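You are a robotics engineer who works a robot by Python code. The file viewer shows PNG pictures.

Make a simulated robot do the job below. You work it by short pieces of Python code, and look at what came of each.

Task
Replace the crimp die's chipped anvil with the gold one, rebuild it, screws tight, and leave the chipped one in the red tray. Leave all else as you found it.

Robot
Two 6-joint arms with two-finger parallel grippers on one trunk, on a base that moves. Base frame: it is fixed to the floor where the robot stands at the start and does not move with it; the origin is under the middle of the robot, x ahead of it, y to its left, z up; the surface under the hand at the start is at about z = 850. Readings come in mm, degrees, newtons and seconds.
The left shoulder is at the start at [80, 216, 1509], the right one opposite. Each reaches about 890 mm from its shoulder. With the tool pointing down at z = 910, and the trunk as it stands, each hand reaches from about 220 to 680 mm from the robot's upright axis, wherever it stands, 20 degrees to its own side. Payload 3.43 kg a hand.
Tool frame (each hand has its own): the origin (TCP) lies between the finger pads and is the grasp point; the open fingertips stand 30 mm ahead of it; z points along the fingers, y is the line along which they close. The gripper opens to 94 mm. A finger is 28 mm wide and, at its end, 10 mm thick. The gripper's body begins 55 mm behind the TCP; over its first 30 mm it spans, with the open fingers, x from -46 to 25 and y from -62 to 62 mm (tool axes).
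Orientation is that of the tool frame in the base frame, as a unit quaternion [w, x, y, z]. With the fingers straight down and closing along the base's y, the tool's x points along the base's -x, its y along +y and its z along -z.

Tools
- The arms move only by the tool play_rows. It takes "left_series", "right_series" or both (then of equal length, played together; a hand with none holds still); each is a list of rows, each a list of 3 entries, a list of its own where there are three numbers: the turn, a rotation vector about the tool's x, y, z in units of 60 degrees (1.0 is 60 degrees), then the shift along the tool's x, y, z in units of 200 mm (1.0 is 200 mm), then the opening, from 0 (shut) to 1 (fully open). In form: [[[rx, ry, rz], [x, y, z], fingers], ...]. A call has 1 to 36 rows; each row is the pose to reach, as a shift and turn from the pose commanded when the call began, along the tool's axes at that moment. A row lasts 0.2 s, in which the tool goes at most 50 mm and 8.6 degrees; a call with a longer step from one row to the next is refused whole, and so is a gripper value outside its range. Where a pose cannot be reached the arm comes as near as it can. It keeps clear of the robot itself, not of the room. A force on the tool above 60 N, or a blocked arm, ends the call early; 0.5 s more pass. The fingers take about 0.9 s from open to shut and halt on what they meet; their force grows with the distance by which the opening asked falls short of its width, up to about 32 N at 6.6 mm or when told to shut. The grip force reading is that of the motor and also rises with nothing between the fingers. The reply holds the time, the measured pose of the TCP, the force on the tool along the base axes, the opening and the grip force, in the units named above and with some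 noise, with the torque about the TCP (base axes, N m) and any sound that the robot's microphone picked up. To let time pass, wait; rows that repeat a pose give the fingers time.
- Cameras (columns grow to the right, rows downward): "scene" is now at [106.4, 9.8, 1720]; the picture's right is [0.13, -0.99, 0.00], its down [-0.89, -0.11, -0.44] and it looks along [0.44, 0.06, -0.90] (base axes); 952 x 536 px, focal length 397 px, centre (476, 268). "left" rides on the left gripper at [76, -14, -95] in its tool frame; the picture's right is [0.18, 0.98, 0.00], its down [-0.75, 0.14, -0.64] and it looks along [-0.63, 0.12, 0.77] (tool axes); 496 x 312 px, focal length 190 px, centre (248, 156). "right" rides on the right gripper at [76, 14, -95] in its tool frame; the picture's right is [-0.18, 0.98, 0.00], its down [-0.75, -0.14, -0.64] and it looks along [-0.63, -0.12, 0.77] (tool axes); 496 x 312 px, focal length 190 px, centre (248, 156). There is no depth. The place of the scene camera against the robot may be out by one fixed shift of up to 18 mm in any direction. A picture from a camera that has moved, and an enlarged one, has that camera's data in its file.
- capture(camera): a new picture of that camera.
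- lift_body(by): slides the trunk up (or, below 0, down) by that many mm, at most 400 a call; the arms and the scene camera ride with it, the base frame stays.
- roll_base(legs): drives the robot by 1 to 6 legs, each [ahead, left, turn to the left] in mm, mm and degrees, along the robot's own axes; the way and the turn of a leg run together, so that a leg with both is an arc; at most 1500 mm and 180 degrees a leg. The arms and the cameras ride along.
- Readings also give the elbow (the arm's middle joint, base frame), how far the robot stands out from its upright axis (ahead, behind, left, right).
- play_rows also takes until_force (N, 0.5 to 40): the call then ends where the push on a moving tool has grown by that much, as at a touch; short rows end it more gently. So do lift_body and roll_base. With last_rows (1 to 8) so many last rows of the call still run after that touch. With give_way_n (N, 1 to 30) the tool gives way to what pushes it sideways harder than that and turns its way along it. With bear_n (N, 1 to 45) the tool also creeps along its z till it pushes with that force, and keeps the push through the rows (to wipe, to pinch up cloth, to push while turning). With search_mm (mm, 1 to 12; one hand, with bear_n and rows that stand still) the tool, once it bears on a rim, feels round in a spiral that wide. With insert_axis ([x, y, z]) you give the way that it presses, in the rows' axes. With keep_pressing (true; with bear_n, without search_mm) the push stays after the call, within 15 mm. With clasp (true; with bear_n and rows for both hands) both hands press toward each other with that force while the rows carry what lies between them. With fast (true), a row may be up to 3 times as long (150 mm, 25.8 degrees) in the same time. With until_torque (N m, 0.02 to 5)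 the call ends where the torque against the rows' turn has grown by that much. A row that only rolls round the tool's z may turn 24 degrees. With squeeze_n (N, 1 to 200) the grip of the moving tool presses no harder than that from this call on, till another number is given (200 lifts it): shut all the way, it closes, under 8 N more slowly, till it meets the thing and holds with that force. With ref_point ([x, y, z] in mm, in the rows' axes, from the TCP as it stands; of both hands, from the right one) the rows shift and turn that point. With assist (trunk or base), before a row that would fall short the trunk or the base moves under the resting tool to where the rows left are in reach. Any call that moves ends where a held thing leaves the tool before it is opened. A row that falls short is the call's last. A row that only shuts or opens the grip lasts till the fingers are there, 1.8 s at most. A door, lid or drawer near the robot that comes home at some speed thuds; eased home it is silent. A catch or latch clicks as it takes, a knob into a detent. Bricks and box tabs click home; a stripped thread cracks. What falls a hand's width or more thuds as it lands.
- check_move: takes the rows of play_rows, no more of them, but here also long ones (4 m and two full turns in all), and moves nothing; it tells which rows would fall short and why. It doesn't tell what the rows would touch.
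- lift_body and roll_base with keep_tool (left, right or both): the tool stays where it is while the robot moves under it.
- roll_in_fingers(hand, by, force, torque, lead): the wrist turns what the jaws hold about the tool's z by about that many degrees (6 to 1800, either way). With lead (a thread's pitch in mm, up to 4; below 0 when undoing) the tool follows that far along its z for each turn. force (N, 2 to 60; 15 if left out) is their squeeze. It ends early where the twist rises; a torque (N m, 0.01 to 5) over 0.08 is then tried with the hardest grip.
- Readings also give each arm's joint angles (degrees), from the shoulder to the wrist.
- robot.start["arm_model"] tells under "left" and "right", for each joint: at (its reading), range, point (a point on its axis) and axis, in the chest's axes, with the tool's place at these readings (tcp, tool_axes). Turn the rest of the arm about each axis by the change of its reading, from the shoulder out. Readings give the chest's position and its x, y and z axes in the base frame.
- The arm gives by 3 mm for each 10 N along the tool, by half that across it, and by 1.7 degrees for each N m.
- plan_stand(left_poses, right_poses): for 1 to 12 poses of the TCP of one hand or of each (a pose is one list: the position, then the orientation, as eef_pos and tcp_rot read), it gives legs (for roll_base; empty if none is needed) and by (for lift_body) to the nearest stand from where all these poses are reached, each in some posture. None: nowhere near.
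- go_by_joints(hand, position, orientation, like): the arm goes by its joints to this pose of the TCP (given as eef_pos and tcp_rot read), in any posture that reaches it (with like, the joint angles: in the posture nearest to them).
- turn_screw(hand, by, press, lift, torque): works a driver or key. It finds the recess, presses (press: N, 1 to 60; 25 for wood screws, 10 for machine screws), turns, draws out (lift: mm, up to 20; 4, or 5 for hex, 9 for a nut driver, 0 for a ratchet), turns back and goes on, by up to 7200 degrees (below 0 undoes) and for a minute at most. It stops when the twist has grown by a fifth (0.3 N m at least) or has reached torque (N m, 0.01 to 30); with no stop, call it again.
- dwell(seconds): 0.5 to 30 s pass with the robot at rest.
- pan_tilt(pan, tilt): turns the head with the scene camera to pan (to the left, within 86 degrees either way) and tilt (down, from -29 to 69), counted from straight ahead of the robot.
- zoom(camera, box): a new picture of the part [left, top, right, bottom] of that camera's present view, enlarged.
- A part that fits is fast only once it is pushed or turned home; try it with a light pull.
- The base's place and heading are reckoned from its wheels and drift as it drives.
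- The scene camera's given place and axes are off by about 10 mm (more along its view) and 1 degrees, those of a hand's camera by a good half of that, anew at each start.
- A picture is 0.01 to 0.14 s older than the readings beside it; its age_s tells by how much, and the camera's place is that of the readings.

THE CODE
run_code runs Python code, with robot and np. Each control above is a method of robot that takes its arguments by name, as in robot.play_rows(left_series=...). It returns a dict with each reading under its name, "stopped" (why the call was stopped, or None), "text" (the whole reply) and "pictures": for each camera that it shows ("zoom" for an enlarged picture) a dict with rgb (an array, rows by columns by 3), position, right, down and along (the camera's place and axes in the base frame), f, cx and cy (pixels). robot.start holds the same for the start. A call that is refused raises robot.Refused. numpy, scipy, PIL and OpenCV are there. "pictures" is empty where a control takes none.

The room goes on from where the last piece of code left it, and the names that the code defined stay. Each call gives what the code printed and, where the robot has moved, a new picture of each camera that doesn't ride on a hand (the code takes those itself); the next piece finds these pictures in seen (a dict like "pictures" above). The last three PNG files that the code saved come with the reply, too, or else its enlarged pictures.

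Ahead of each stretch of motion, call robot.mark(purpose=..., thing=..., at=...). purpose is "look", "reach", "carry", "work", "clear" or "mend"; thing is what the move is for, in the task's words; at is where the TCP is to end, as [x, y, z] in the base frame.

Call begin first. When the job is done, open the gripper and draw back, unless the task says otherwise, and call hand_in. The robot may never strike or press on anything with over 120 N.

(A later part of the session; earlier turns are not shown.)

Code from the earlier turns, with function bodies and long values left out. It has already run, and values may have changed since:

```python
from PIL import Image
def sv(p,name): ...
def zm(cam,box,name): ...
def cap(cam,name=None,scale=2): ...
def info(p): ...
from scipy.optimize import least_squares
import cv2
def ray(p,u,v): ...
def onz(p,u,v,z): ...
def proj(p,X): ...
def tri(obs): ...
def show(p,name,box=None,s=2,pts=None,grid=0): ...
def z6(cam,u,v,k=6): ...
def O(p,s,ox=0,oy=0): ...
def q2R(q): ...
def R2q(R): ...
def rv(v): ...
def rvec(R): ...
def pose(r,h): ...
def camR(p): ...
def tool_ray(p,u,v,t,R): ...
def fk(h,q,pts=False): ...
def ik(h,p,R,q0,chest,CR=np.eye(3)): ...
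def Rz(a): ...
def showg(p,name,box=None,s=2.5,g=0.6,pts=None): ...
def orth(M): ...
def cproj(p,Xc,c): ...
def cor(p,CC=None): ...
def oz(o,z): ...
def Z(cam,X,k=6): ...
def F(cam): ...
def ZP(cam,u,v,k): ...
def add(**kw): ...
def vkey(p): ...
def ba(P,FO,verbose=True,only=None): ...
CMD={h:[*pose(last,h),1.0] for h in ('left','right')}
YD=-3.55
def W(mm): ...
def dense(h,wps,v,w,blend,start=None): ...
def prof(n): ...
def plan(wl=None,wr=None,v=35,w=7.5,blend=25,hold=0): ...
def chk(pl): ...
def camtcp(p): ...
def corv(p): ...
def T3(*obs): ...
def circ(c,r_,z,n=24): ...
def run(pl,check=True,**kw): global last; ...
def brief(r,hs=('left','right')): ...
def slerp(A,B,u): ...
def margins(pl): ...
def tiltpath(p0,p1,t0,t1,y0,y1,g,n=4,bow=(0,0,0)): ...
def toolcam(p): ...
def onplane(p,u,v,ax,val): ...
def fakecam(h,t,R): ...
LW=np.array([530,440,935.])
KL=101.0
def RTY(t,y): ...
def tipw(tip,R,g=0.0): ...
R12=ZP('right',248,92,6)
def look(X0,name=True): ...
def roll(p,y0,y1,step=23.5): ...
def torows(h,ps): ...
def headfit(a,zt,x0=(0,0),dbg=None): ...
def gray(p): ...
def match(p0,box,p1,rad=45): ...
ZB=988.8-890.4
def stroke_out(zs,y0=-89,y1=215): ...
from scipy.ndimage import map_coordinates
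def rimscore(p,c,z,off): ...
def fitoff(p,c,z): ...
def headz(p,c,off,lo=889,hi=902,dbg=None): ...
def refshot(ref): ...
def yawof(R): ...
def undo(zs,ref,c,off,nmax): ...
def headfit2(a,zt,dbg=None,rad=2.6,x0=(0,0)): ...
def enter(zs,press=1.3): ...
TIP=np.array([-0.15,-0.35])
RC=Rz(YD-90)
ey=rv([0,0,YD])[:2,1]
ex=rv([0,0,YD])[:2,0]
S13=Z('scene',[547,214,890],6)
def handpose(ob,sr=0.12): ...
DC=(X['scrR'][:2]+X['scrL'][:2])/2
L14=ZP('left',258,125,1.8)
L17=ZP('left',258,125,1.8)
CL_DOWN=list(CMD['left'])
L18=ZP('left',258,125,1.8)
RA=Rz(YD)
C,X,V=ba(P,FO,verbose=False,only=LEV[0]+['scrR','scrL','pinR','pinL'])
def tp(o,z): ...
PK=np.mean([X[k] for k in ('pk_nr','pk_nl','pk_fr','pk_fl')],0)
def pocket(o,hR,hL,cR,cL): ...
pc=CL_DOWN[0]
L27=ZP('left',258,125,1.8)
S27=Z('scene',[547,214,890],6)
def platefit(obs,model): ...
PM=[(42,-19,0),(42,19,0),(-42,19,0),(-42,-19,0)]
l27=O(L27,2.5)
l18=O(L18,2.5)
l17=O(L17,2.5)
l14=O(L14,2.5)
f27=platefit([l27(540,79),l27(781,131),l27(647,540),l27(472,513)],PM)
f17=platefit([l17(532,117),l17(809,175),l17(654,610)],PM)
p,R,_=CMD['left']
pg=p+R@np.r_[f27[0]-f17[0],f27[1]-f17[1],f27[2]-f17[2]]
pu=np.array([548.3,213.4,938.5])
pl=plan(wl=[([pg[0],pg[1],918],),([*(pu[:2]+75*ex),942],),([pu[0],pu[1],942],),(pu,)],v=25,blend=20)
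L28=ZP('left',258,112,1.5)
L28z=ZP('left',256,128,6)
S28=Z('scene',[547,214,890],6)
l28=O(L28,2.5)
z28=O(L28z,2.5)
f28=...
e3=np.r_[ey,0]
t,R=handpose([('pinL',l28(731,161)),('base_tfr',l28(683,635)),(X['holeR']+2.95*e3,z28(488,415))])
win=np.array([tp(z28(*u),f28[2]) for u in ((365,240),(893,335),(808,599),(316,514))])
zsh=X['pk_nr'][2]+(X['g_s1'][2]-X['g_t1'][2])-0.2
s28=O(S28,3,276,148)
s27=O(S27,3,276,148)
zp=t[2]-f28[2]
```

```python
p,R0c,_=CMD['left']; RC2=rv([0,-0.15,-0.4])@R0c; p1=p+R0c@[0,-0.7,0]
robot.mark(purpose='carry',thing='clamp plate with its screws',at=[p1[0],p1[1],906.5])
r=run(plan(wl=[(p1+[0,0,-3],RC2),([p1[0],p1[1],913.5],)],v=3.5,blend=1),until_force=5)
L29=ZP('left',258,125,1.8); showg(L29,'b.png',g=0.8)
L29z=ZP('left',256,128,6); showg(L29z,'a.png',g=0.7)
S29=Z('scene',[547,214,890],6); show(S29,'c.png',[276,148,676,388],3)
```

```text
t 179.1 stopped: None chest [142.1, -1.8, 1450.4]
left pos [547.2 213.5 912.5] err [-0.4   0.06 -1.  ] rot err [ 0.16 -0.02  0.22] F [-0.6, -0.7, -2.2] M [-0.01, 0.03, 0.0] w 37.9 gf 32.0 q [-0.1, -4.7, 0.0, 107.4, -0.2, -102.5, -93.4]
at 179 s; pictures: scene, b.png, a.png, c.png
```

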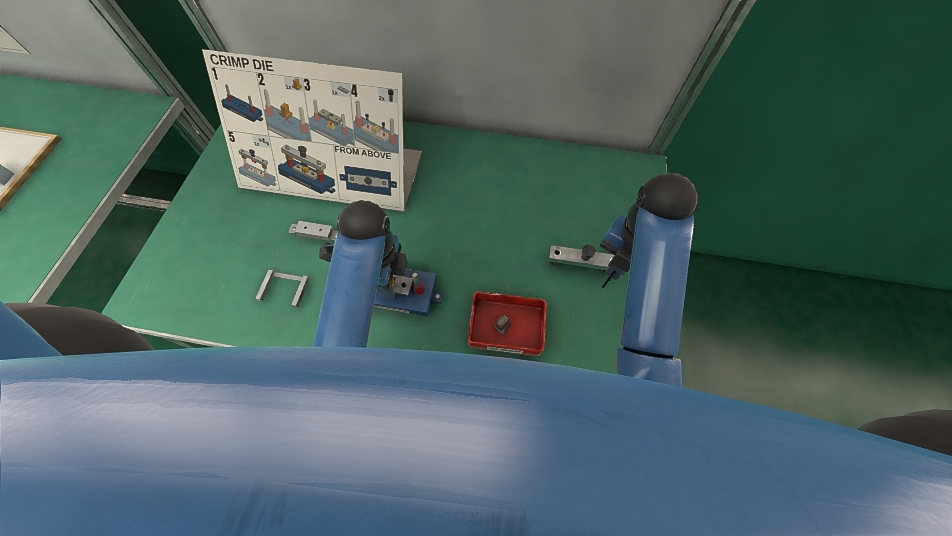

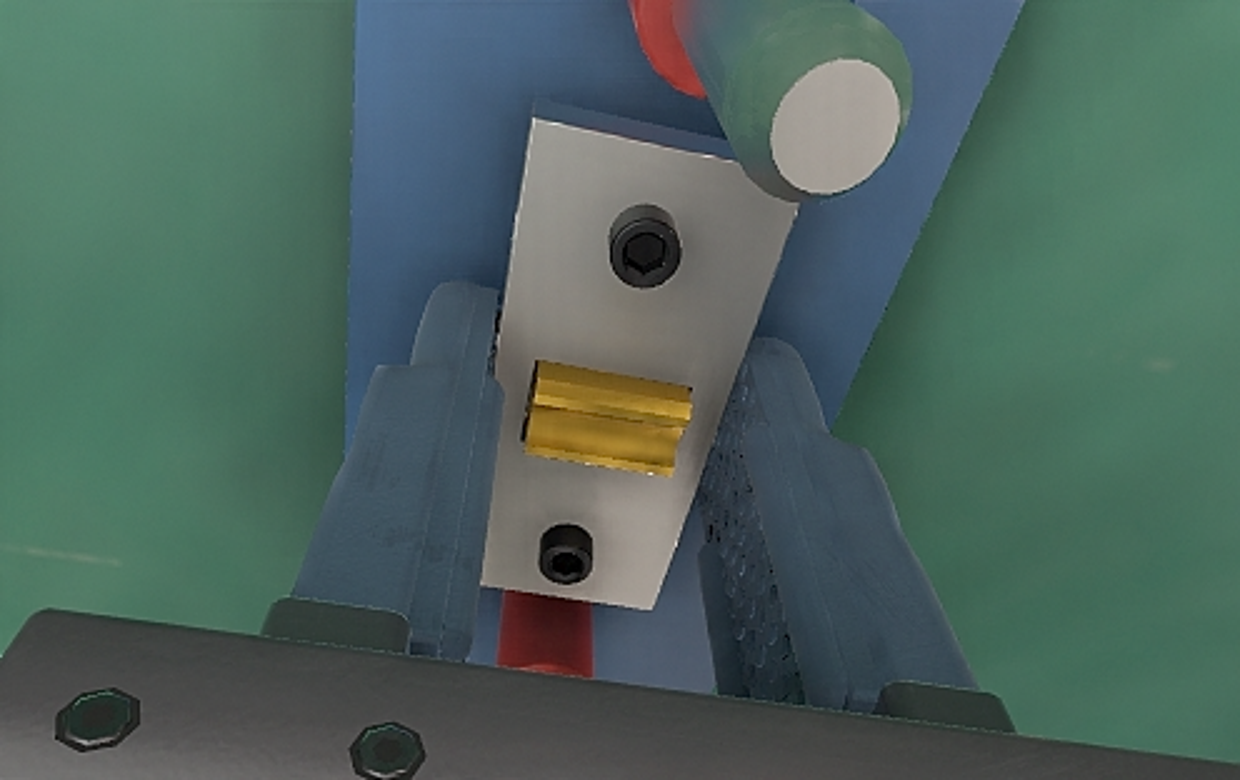

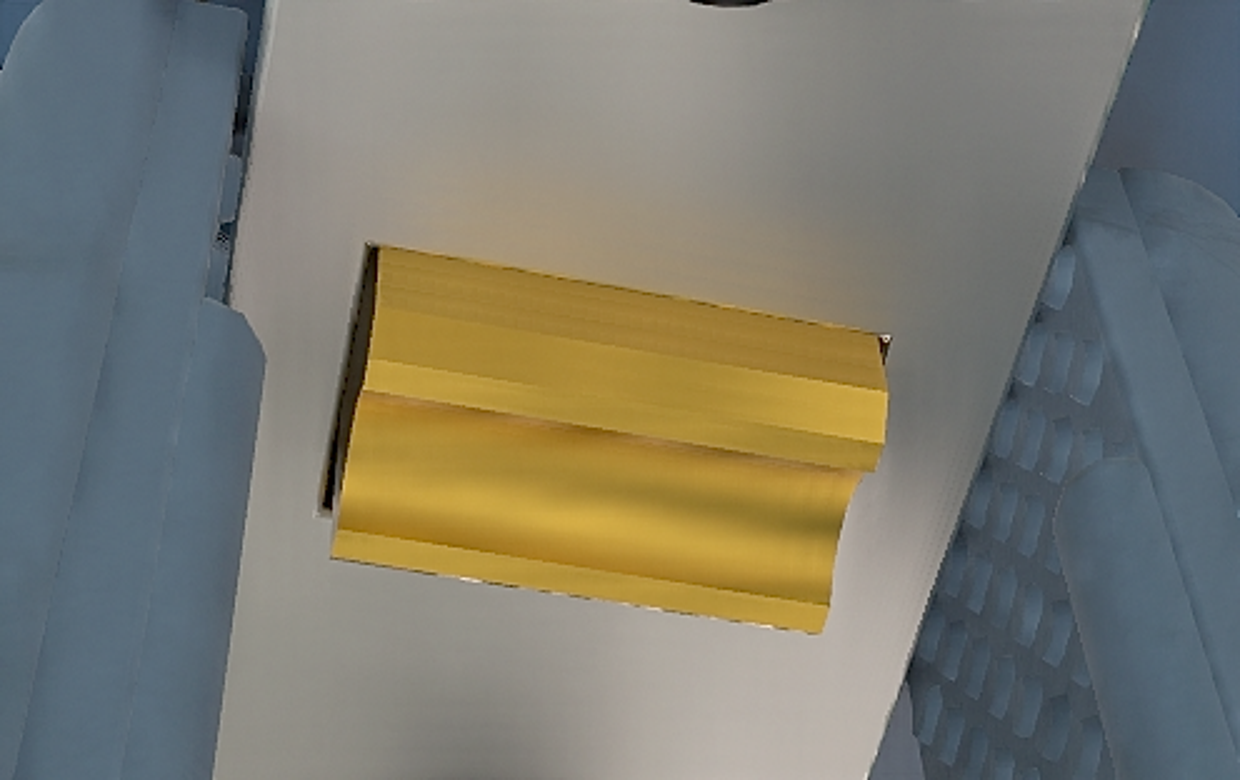

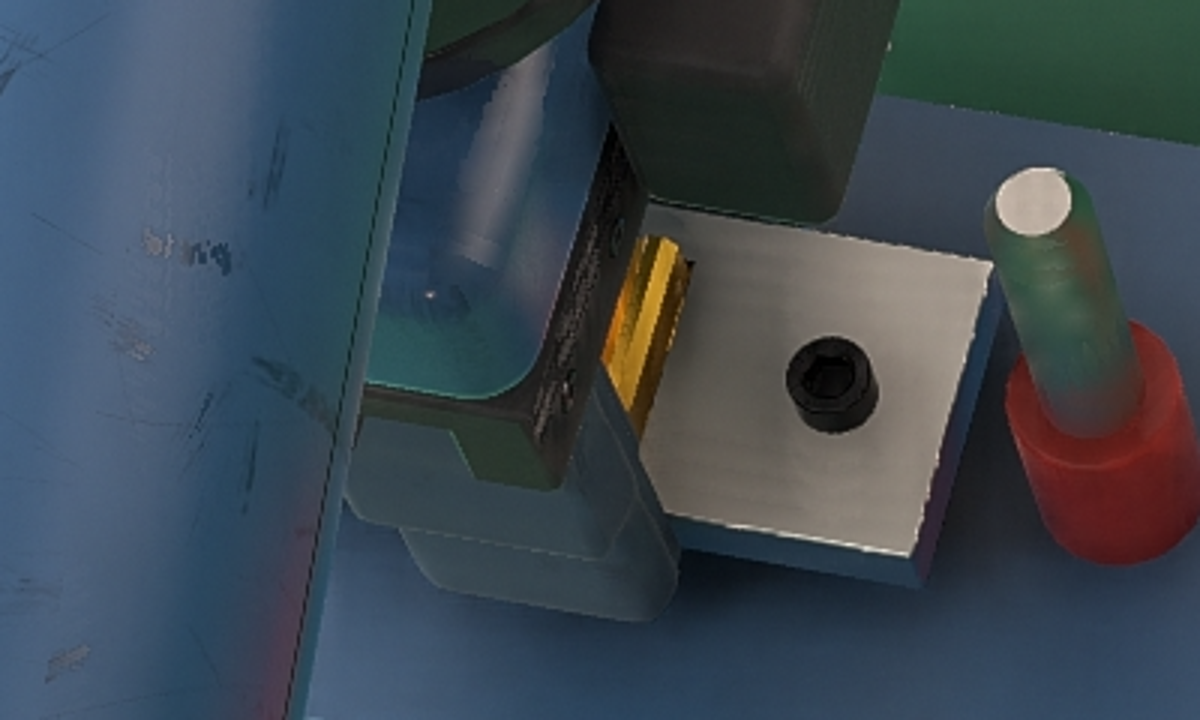

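```python
l29=O(L29,2.5); s29=O(S29,3,276,148); s13=O(S13,3,276,148)
t,R=handpose([('pinL',l29(835,126))]); print('plate centre',t+R@f28[:3],'pocket',PK)
zp=t[2]-f28[2]
print('now',oz(s29(910,556),zp),oz(s29(993,263),zp),'orig',oz(s13(917,576),885.4),oz(s13(997,284),885.4),'pins',oz(s29(1034,200),953.65),oz(s13(1031,202),953.65))
print('screw',oz(s29(828,377),zp+6),'hole',oz(s27(866,444),875.45))
p1=CMD['left'][0]
r=run(plan(wl=[([p1[0],p1[1],905.2],)],v=2),until_force=8)
L30=ZP('left',258,125,1.8); showg(L30,'b.png',g=0.8)
S30=Z('scene',[547,214,890],6); show(S30,'c.png',[276,148,676,388],3)
```

```text
pnp [547.69 212.99 912.11] vs cmd [ 0.09 -0.46 -1.39] vs reading [ 0.12  1.52 -0.03] rot vs cmd [0.13 0.01 0.25] res 0.0
plate centre [547.79 212.53 890.79] pocket [547.96 213.65 875.46]
now [526.76 173.44 890.8 ] [564.21 170.84 890.8 ] orig [526.69 173.26 885.4 ] [564.16 170.94 885.4 ] pins [544.3  153.83 953.65] [544.17 153.98 953.65]
screw [545.17 185.62 896.8 ] hole [546.21 184.75 875.45]
t 180.9 stopped: None chest [141.9, -1.9, 1450.4]
left pos [546.8 213.6 905.4] err [-0.8   0.16  0.2 ] rot err [ 0.07 -0.1   0.39] F [0.9, 0.8, 0.5] M [-0.08, 0.0, 0.0] w 37.9 gf 31.6 q [0.0, -4.8, 0.0, 106.3, 0.0, -101.2, -93.5]
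at 181 s; pictures: scene, b.png, c.png
```

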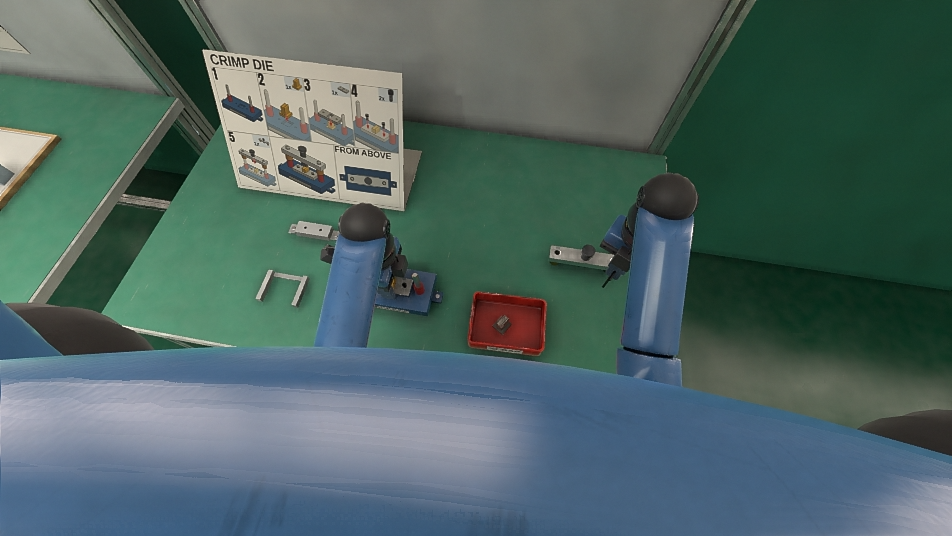

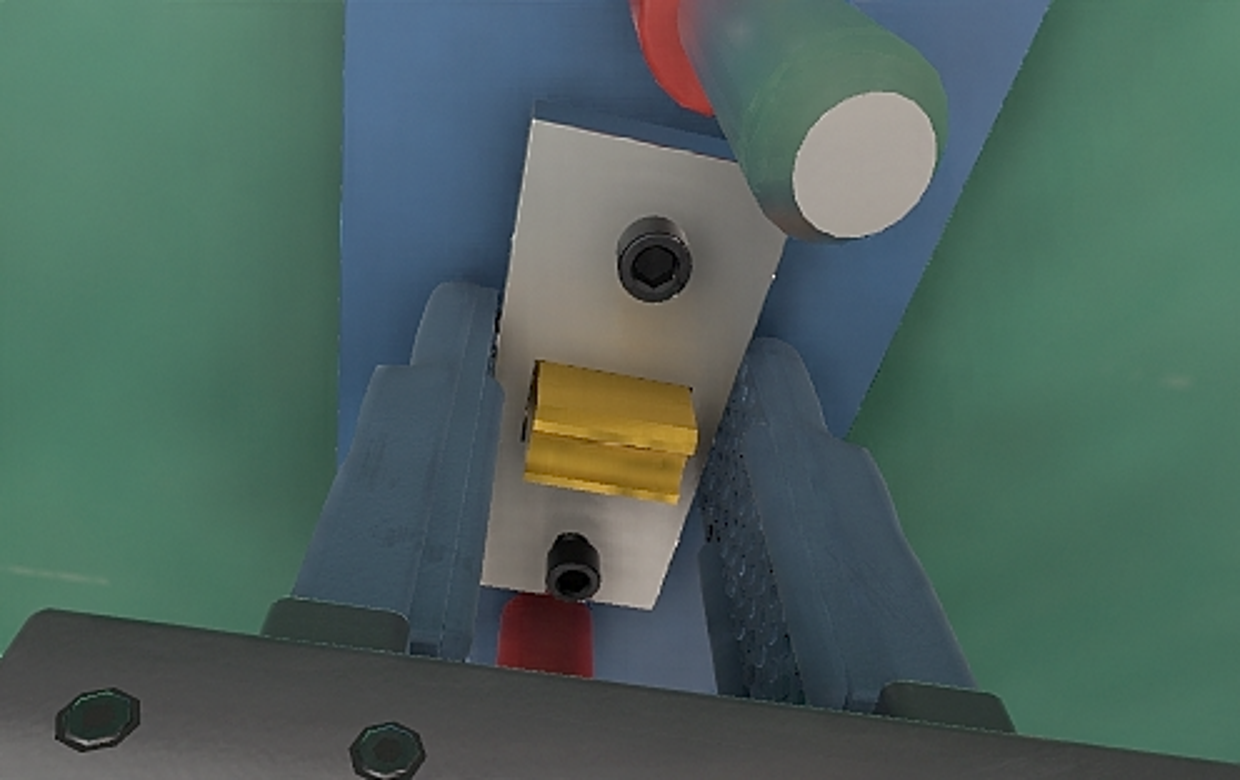

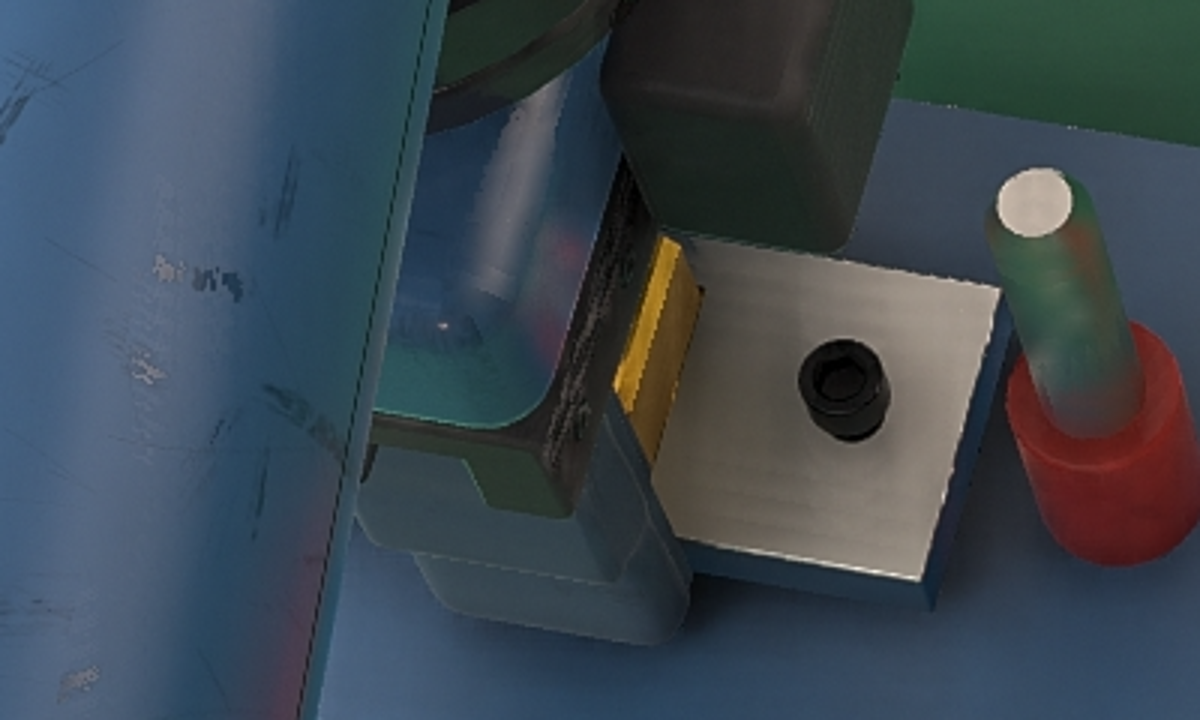

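```python
L30a=ZP('left',262,97,6); L30b=ZP('left',248,166,6)
p,R,_=CMD['left']; p=p+[0.5,0,0.4]
robot.mark(purpose='clear',thing='clamp plate',at=LW.tolist())
r=run({'left':[[p,R,0.0],[p,R,W(56)]]})
L31=ZP('left',258,125,1.8)
def hexang(pic,cam,c,z,name):
    """top-down rectified view of a screw head; x of base up, y of base to the left"""
    g=np.linspace(7,-7,420); XX,YY=np.meshgrid(g,g,indexing='ij'); U=proj(cam,np.c_[c[0]+XX.ravel(),c[1]+YY.ravel(),np.full(XX.size,z)])
    im=np.stack([map_coordinates(np.asarray(pic['rgb'])[...,k].astype(float),[U[:,1]-.5,U[:,0]-.5],order=3) for k in range(3)],1).reshape(420,420,3)
    return (255*(np.clip(im,0,255)/255)**0.5).astype('uint8')
A=hexang(L30a,cor(L30a),X['scrL'],895.4,''); B=hexang(L30b,cor(L30b),X['scrR'],895.4,''); Cc=hexang(S30,cor(S30),X['scrR'],895.4,'')
Image.fromarray(np.hstack([A,B,Cc])).save('c.png'); showg(L31,'b.png',g=0.8,s=2)
```

```text
t 181.6 stopped: None chest [141.9, -2.1, 1450.4]
left pos [548.5 213.8 904.8] err [ 0.4   0.36 -0.8 ] rot err [-0.01 -0.01  0.39] F [-0.7, -0.7, 0.6] M [0.0, 0.05, 0.02] w 55.7 gf 0.1 q [0.0, -4.7, 0.0, 106.0, 0.0, -101.1, -93.5]
at 182 s; pictures: scene, c.png, b.png
```

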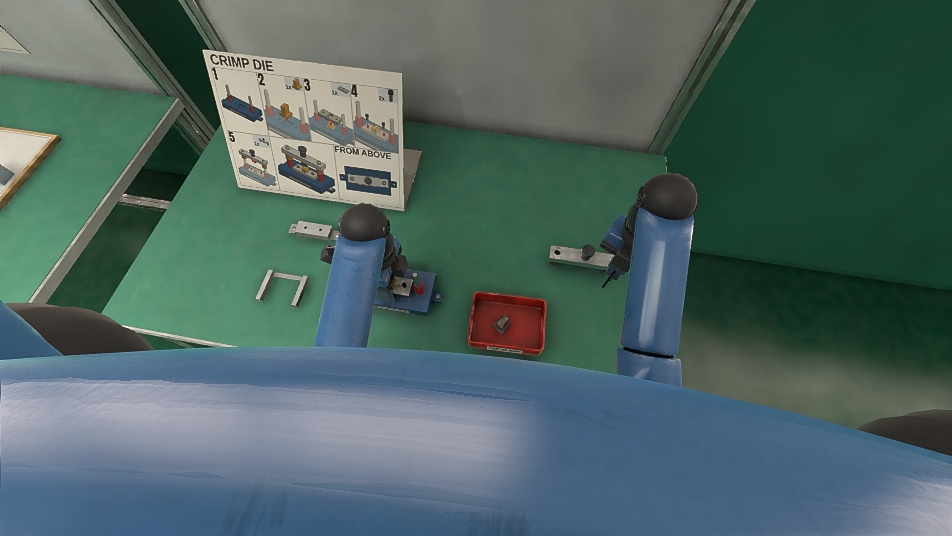

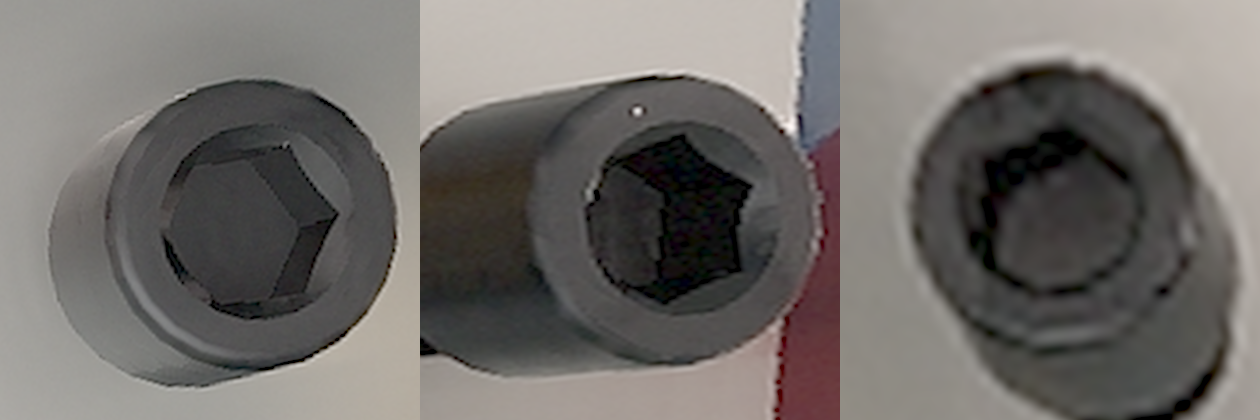

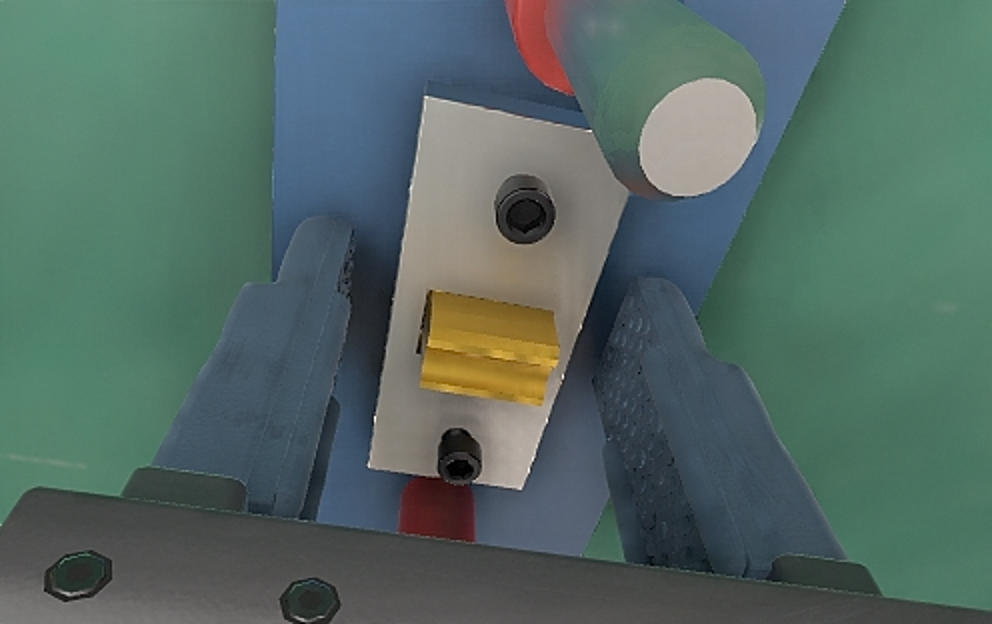

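```python
p=CMD['left'][0]; LW2=LW+[0.8,0.5,0.8]
wl=[([p[0],p[1],944],RC,W(56)),([*(DC+120*ey),944],RC,W(56)),(LW2,Rz(-28),W(24))]
PR0=np.array([546.2,184.6,1001.0])
wr=[([600,-60,988],Rz(156)),([602,90,1005],Rz(164)),([592,182,1012],Rz(170)),([*PR0[:2],1010],Rz(172)),(PR0,)]
pl=plan(wl=wl,wr=wr,blend=22); margins(pl)
print([(round(a_[0][1]),round(b_[0][1])) for a_,b_ in zip(pl['left'],pl['right'])])
print([np.round(p+KL*R[:,2]).tolist() for p,R,g in pl['right']])
robot.mark(purpose='carry',thing='hex key, to the right screw',at=PR0.tolist())
r=run(pl)
a=ZP('right',248,92,6); print(headfit2(a,PR0[2]+0.3-894.4,dbg='a.png'))
def fitoff(p,c,z):
    best=max(((rimscore(p,c,z,np.array([du,dv]))[0],du,dv) for du in np.arange(-12,14,1.) for dv in np.arange(-6,22,1.)))
    best=max(((rimscore(p,c,z,np.array([best[1]+du,best[2]+dv]))[0],best[1]+du,best[2]+dv) for du in (-.5,0,.5) for dv in (-.5,0,.5))); return np.array(best[1:])
BR2=Z('left',[545,190,893],6); BL2=Z('left',[549,240,893],6)
OR2=fitoff(BR2,X['scrR'],894.4); OL2=fitoff(BL2,X['scrL'],894.4); print(OR2,OL2)
print(headz(BR2,X['scrR'],OR2,893,896,dbg='b.png'),headz(BL2,X['scrL'],OL2,893,896,dbg='c.png'))
```

```text
left [13, 10, 7, 7, 7, 7, 7, 7, 7, 8, 8, 8, 8, 9, 9, 9, 9] [  36.    5.    0.  100.   -0. -105.  -64.]
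right [1, 1, 0, 0, 1, 1, 1, 1, 2, 3, 4, 5, 7, 8, 7, 6, 7] [ -51.   28.    0.   79.    0. -107. -121.]
[(213, -224), (214, -208), (226, -180), (258, -146), (291, -113), (323, -79), (342, -46), (353, -13), (365, 20), (377, 54), (388, 87), (400, 120), (411, 153), (423, 179), (433, 184), (439, 185), (440, 185)]
[[595.0, -224.0, 881.0], [596.0, -208.0, 882.0], [596.0, -180.0, 883.0], [597.0, -146.0, 884.0], [598.0, -113.0, 885.0], [599.0, -79.0, 886.0], [600.0, -46.0, 889.0], [601.0, -13.0, 892.0], [601.0, 20.0, 896.0], [602.0, 54.0, 900.0], [601.0, 87.0, 904.0], [599.0, 120.0, 906.0], [595.0, 153.0, 909.0], [584.0, 179.0, 910.0], [559.0, 184.0, 910.0], [546.0, 185.0, 906.0], [546.0, 185.0, 900.0]]
t 185.6 stopped: None chest [142.0, -1.7, 1450.4]
left pos [528.5 439.  935.5] err [-2.3 -1.5 -0.3] rot err [-0.11  0.03  0.12] F [0.0, 0.0, -0.2] M [-0.01, -0.01, -0.02] w 23.7 gf 0.1 q [36.4, 4.6, 0.0, 101.2, 0.1, -105.8, -64.1]
right pos [ 545.   183.7 1004.3] err [-1.2 -0.9  3.3] rot err [ 0.11 -0.12 -0.02] F [-0.6, -0.3, 0.5] M [-0.02, 0.02, -0.03] w 4.3 gf 31.9 q [-51.2, 27.8, 0.0, 80.2, 0.0, -107.9, -121.0]
(array([1.2, 0.3]), 0.425)
[-12.5   7. ] [-12.5   8.5]
(895.0, 1.45) (894.5, 1.55)
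at 186 s; pictures: scene, a.png, b.png, c.png
```

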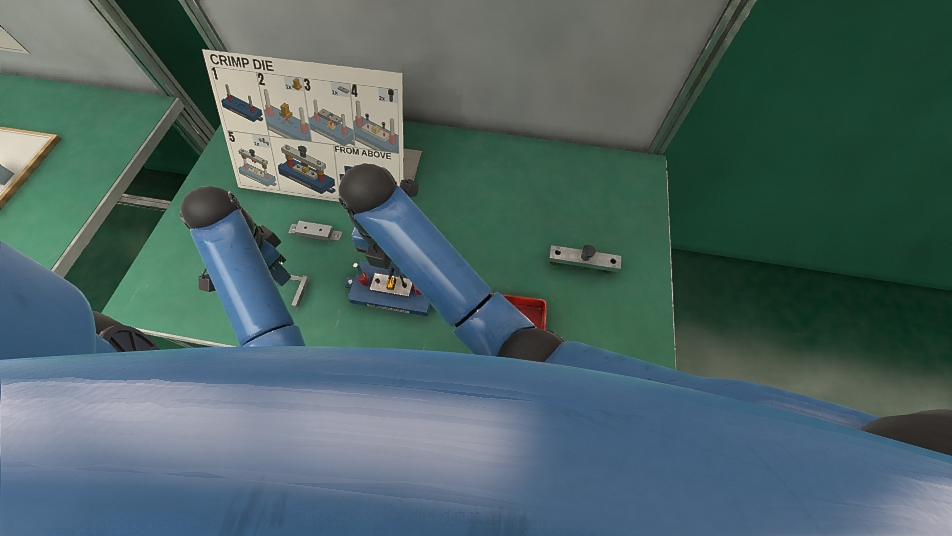

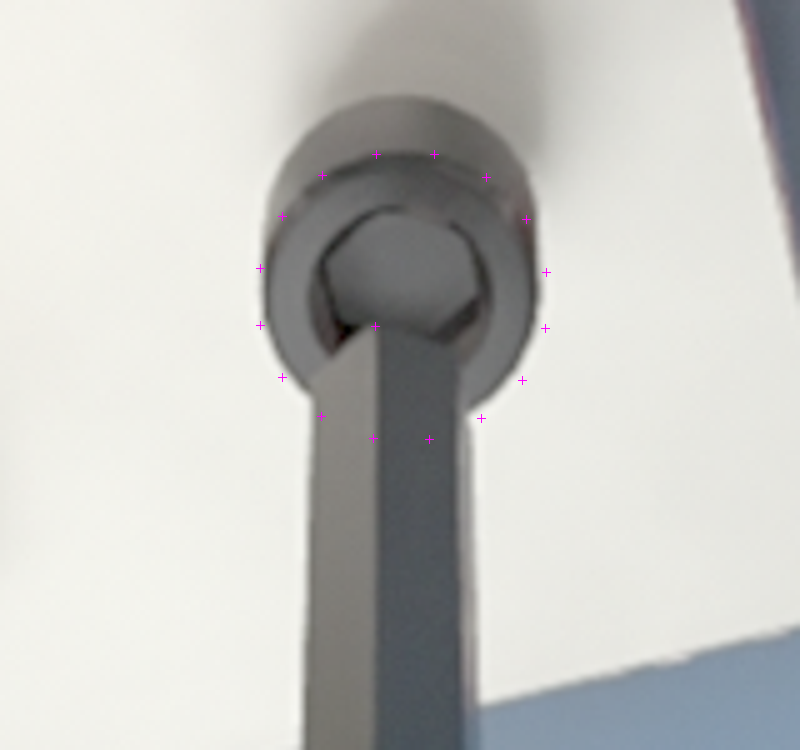

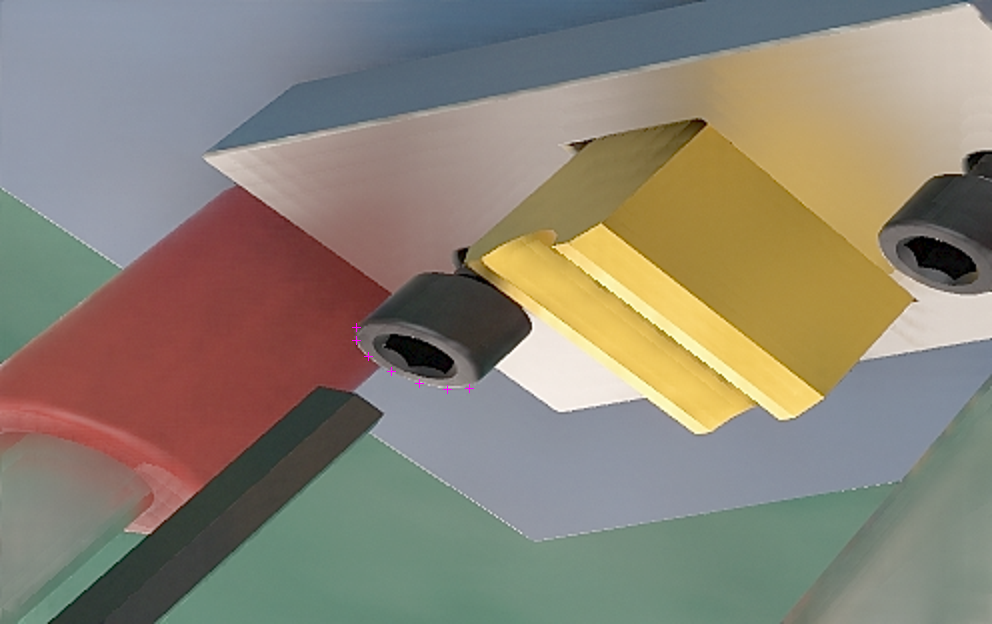

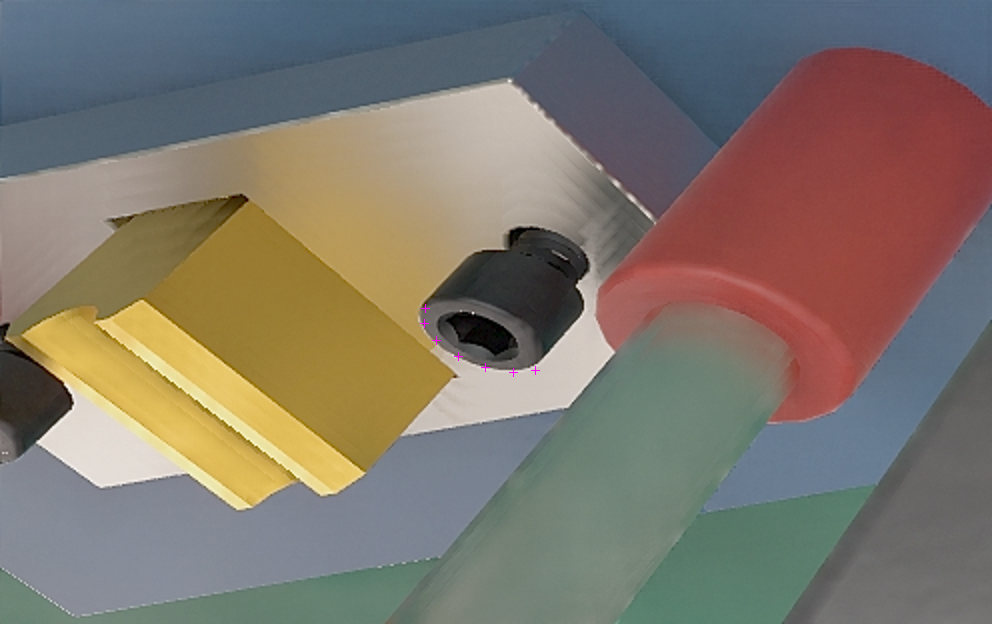

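```python
t,R=camtcp(a); print(t-CMD['right'][0])
def fitoff(p,c,z,c0=(-15,8)):
    best=max(((rimscore(p,c,z,np.array([du,dv]))[0],du,dv) for du in c0[0]+np.arange(-7,7.1,.5) for dv in c0[1]+np.arange(-5,5.1,.5))); return np.array(best[1:])
OR2=fitoff(BR2,X['scrR'],894.4); OL2=fitoff(BL2,X['scrL'],894.4); print(OR2,OL2)
CMD['right'][0]=CMD['right'][0]+[0,0,2.4]
def enter(zs,press=1.3,lim=6.5):
    a=ZP('right',248,92,6); p,R,_=CMD['right']; x,sc=headfit2(a,p[2]+0.3-zs,dbg='a.png'); d=R@np.r_[x-TIP,0]
    print('  head',x,sc,'shift',d[:2])
    if sc<0.3 or np.linalg.norm(d)>2.5: print('  unsure'); return None
    q=p+d; q[2]=zs+ZB-press; q1=q.copy(); q1[2]=min(p[2]-1,zs+ZB+4)
    r=run({'right':[[q1,R,0.0],[(q1+q)/2,R,0.0],[q,R,0.0]]},check=False)
    return q if r['right_contact_force'][2]<lim and not r['stopped'] else None
def stroke_in(zs,y0,ref,c,off,y1=-112):
    q=enter(zs,2.3,7.5)
    if q is None: print('no entry'); return None
    r=run({'right':roll(q,y0,y1)},until_torque=0.15)
    if r['stopped']: return None
    r=run({'right':[[q+[0,0,5],Rz(y1),0.0],[q+[0,0,9],Rz(y1),0.0]]},check=False)
    z,sc=headz(refshot(ref),c,off,zs-1.5,zs+0.6,dbg='b.png'); print('>>> head z',z,sc,'expected',zs-(y0-y1-4)/360); return z
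robot.mark(purpose='work',thing='right screw',at=[546,184.6,990])
zr=stroke_in(894.4,172,BR2,X['scrR'],OR2)
```

```text
[-1.75 -0.48  2.14]
[-15.   7.] [-14.5   8. ]
  head [2.1  0.35] 0.462 shift [ 2.13 -1.01]
t 186.6 stopped: None chest [139.6, -1.0, 1449.6]
right pos [547.3 184.4 993.2] err [-1.03  0.81  2.7 ] rot err [ 0.13  0.22 -0.02] F [-2.4, -1.0, 5.5] M [-0.06, 0.17, 0.01] w 4.3 gf 31.8 q [-50.8, 27.9, 0.0, 78.1, 0.3, -106.0, -121.2]
t 189.7 stopped: None chest [139.9, -0.9, 1449.4]
right pos [548.9 183.5 991.5] err [ 0.57 -0.09  1.  ] rot err [0.16 0.38 0.08] F [-2.7, 0.4, 5.2] M [0.04, 0.18, 0.01] w 4.3 gf 32.2 q [-50.6, 27.9, 0.0, 77.8, 0.5, -106.0, 162.4]
t 190.3 stopped: None chest [141.2, -0.6, 1447.6]
right pos [549.  183.5 999. ] err [ 0.67 -0.09 -0.5 ] rot err [ 0.16 -0.03  0.08] F [-0.1, 0.3, -0.5] M [-0.01, 0.0, 0.0] w 4.3 gf 31.8 q [-50.7, 27.9, 0.0, 79.2, 0.1, -106.8, 162.5]
>>> head z 894.2 1.04 expected 893.6222222222221
at 190 s; pictures: scene, a.png, b.png
```

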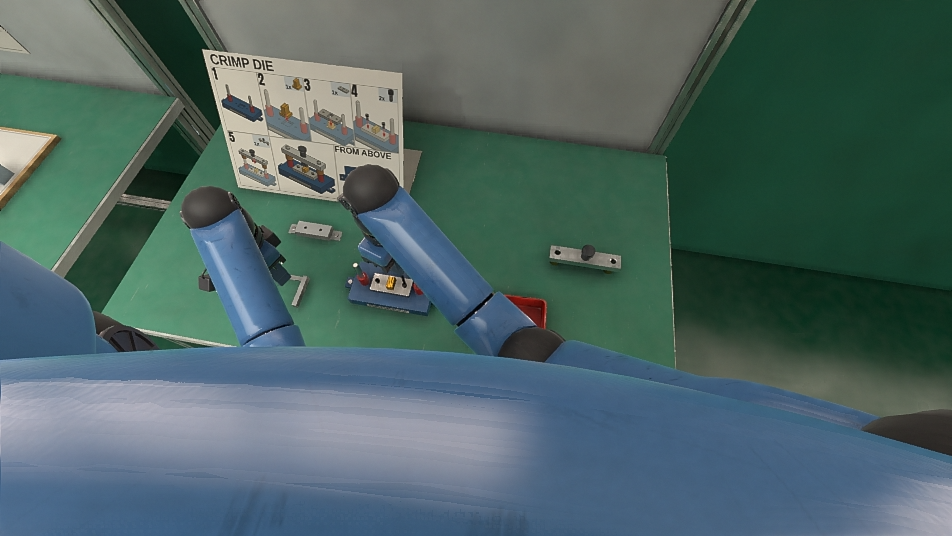

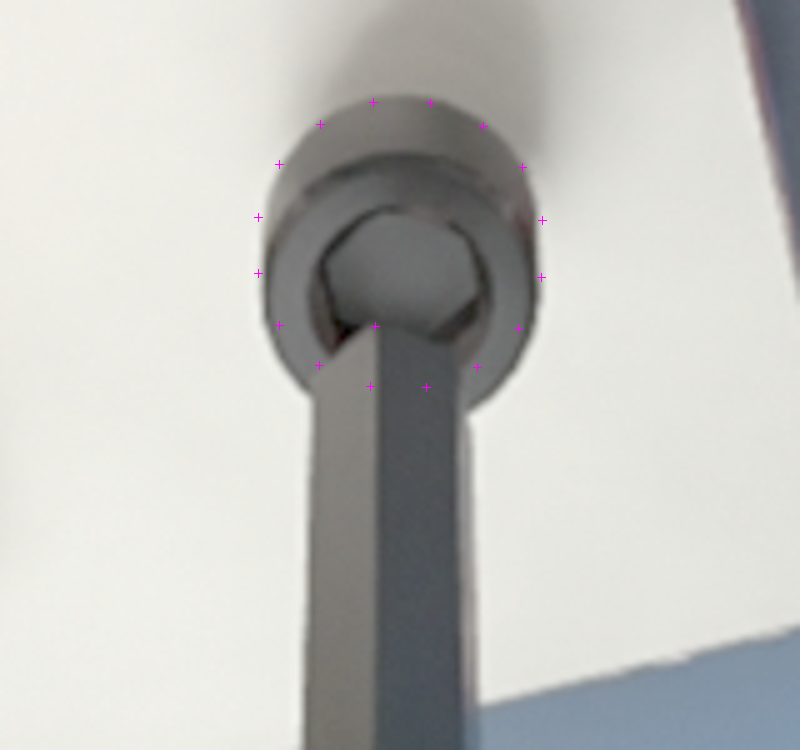

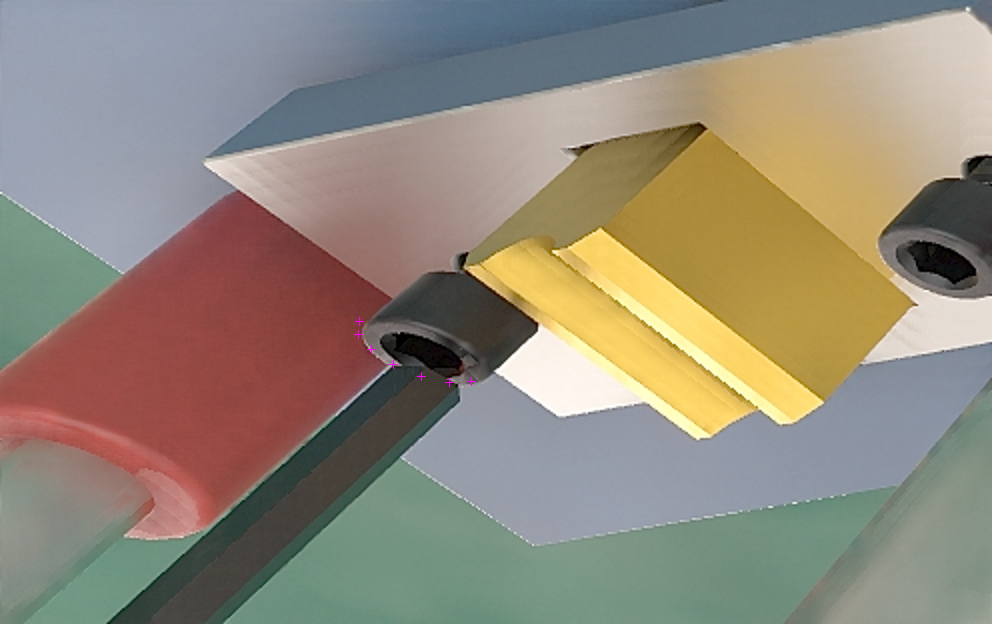

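```python
def headfit2(a,zt,dbg=None,rad=2.8,x0=(0,0)):
    tc=toolcam(a); g=cv2.GaussianBlur(np.log(np.asarray(a['rgb']).astype(np.float32).mean(2)+8),(0,0),0.7)
    def U(m,n): an=np.radians(np.linspace(-m,m,n)+8); return np.c_[np.cos(an),np.sin(an)]
    U1,U2=U(125,61),U(70,35)
    def f(x,r_,Uu,z):
        Q=proj(tc,np.c_[x+r_*Uu,np.full(len(Uu),z)]); return map_coordinates(g,[Q[:,1]-.5,Q[:,0]-.5],order=1)
    def sc(x): return np.r_[np.clip(f(x,5.3,U1,zt+.3)-f(x,4.8,U1,zt+.3),-0.1,0.55),np.clip(f(x,5.35,U2,zt+6)-f(x,4.7,U2,zt+6),-0.1,0.55)].mean()
    gr=[np.array([i,j])+x0 for i in np.arange(-rad,rad+.01,0.2) for j in np.arange(-rad,rad+.01,0.2)]; x=max(gr,key=sc)
    gr=[x+[i,j] for i in np.arange(-.2,.21,0.05) for j in np.arange(-.2,.21,0.05)]; x=max(gr,key=sc)
    kt=proj(tc,[0,0,KL])
    if dbg: showg(a,dbg,[int(kt[0])-80,int(kt[1])-80,int(kt[0])+80,int(kt[1])+70],5,0.5,pts=list(proj(tc,circ(x,5,zt+0.3,16)))+[proj(tc,[TIP[0]+2.89,TIP[1],KL])])
    return x,round(float(sc(x)),3)
print(headfit2(a,109.3),headfit2(R12,110))
def hz(side,zs,lo=1.5,hi=0.6,dbg='b.png'):
    ref,c,off,box=(BR2,X['scrR'],OR2,[238,250,300,290]) if side=='R' else (BL2,X['scrL'],OL2,[385,12,480,50])
    q=refshot(ref); d,m=match(ref,box,q,10); z,sc=headz(q,c,off+d,zs-lo,zs+hi,dbg=dbg); return z,sc,d.round(1),round(m,2)
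print(hz('R',894.4),hz('L',894.4))
p0=CMD['right'][0].copy(); PLs=np.array([550.2,242.0,1001.0])
pl=plan(wr=[(p0+[0,0,6],Rz(-95)),([547,196,1011],Rz(-35)),([548,214,1012],Rz(50)),([549,232,1011],Rz(135)),(PLs+[0,0,5],Rz(197)),(PLs,Rz(215))],v=20,w=23,blend=10)
robot.mark(purpose='carry',thing='hex key, to the left screw',at=PLs.tolist())
r=run(pl,fast=True)
a=ZP('right',248,92,6); print(headfit2(a,CMD['right'][0][2]+0.3-894.4,dbg='a.png')); print(camtcp(a)[0]-CMD['right'][0])
print(hz('R',894.4,dbg='b.png'),hz('L',894.4,dbg='c.png'))
```

```text
(array([0.4 , 0.05]), 0.494) (array([-1.95, -0.4 ]), 0.5)
(893.9, 1.34, array([0., 2.]), 0.95) (894.4, 2.0, array([-0.6,  1.9]), 0.97)
t 194.3 stopped: None chest [141.0, -0.4, 1447.6]
right pos [ 549.3  241.5 1001. ] err [-0.9 -0.5  0. ] rot err [ 0.32 -0.26  0.02] F [-1.0, 0.0, 0.4] M [-0.01, 0.01, 0.02] w 4.3 gf 32.3 q [-54.5, 36.5, 0.0, 65.0, -0.1, -101.1, -160.7]
(array([-0.95, -0.3 ]), 0.514)
[ 0.24  0.77 -1.5 ]
(894.0, 1.37, array([0.8, 3. ]), 0.89) (894.6, 1.99, array([-0.5,  2. ]), 0.95)
at 194 s; pictures: scene, a.png, b.png, c.png
```

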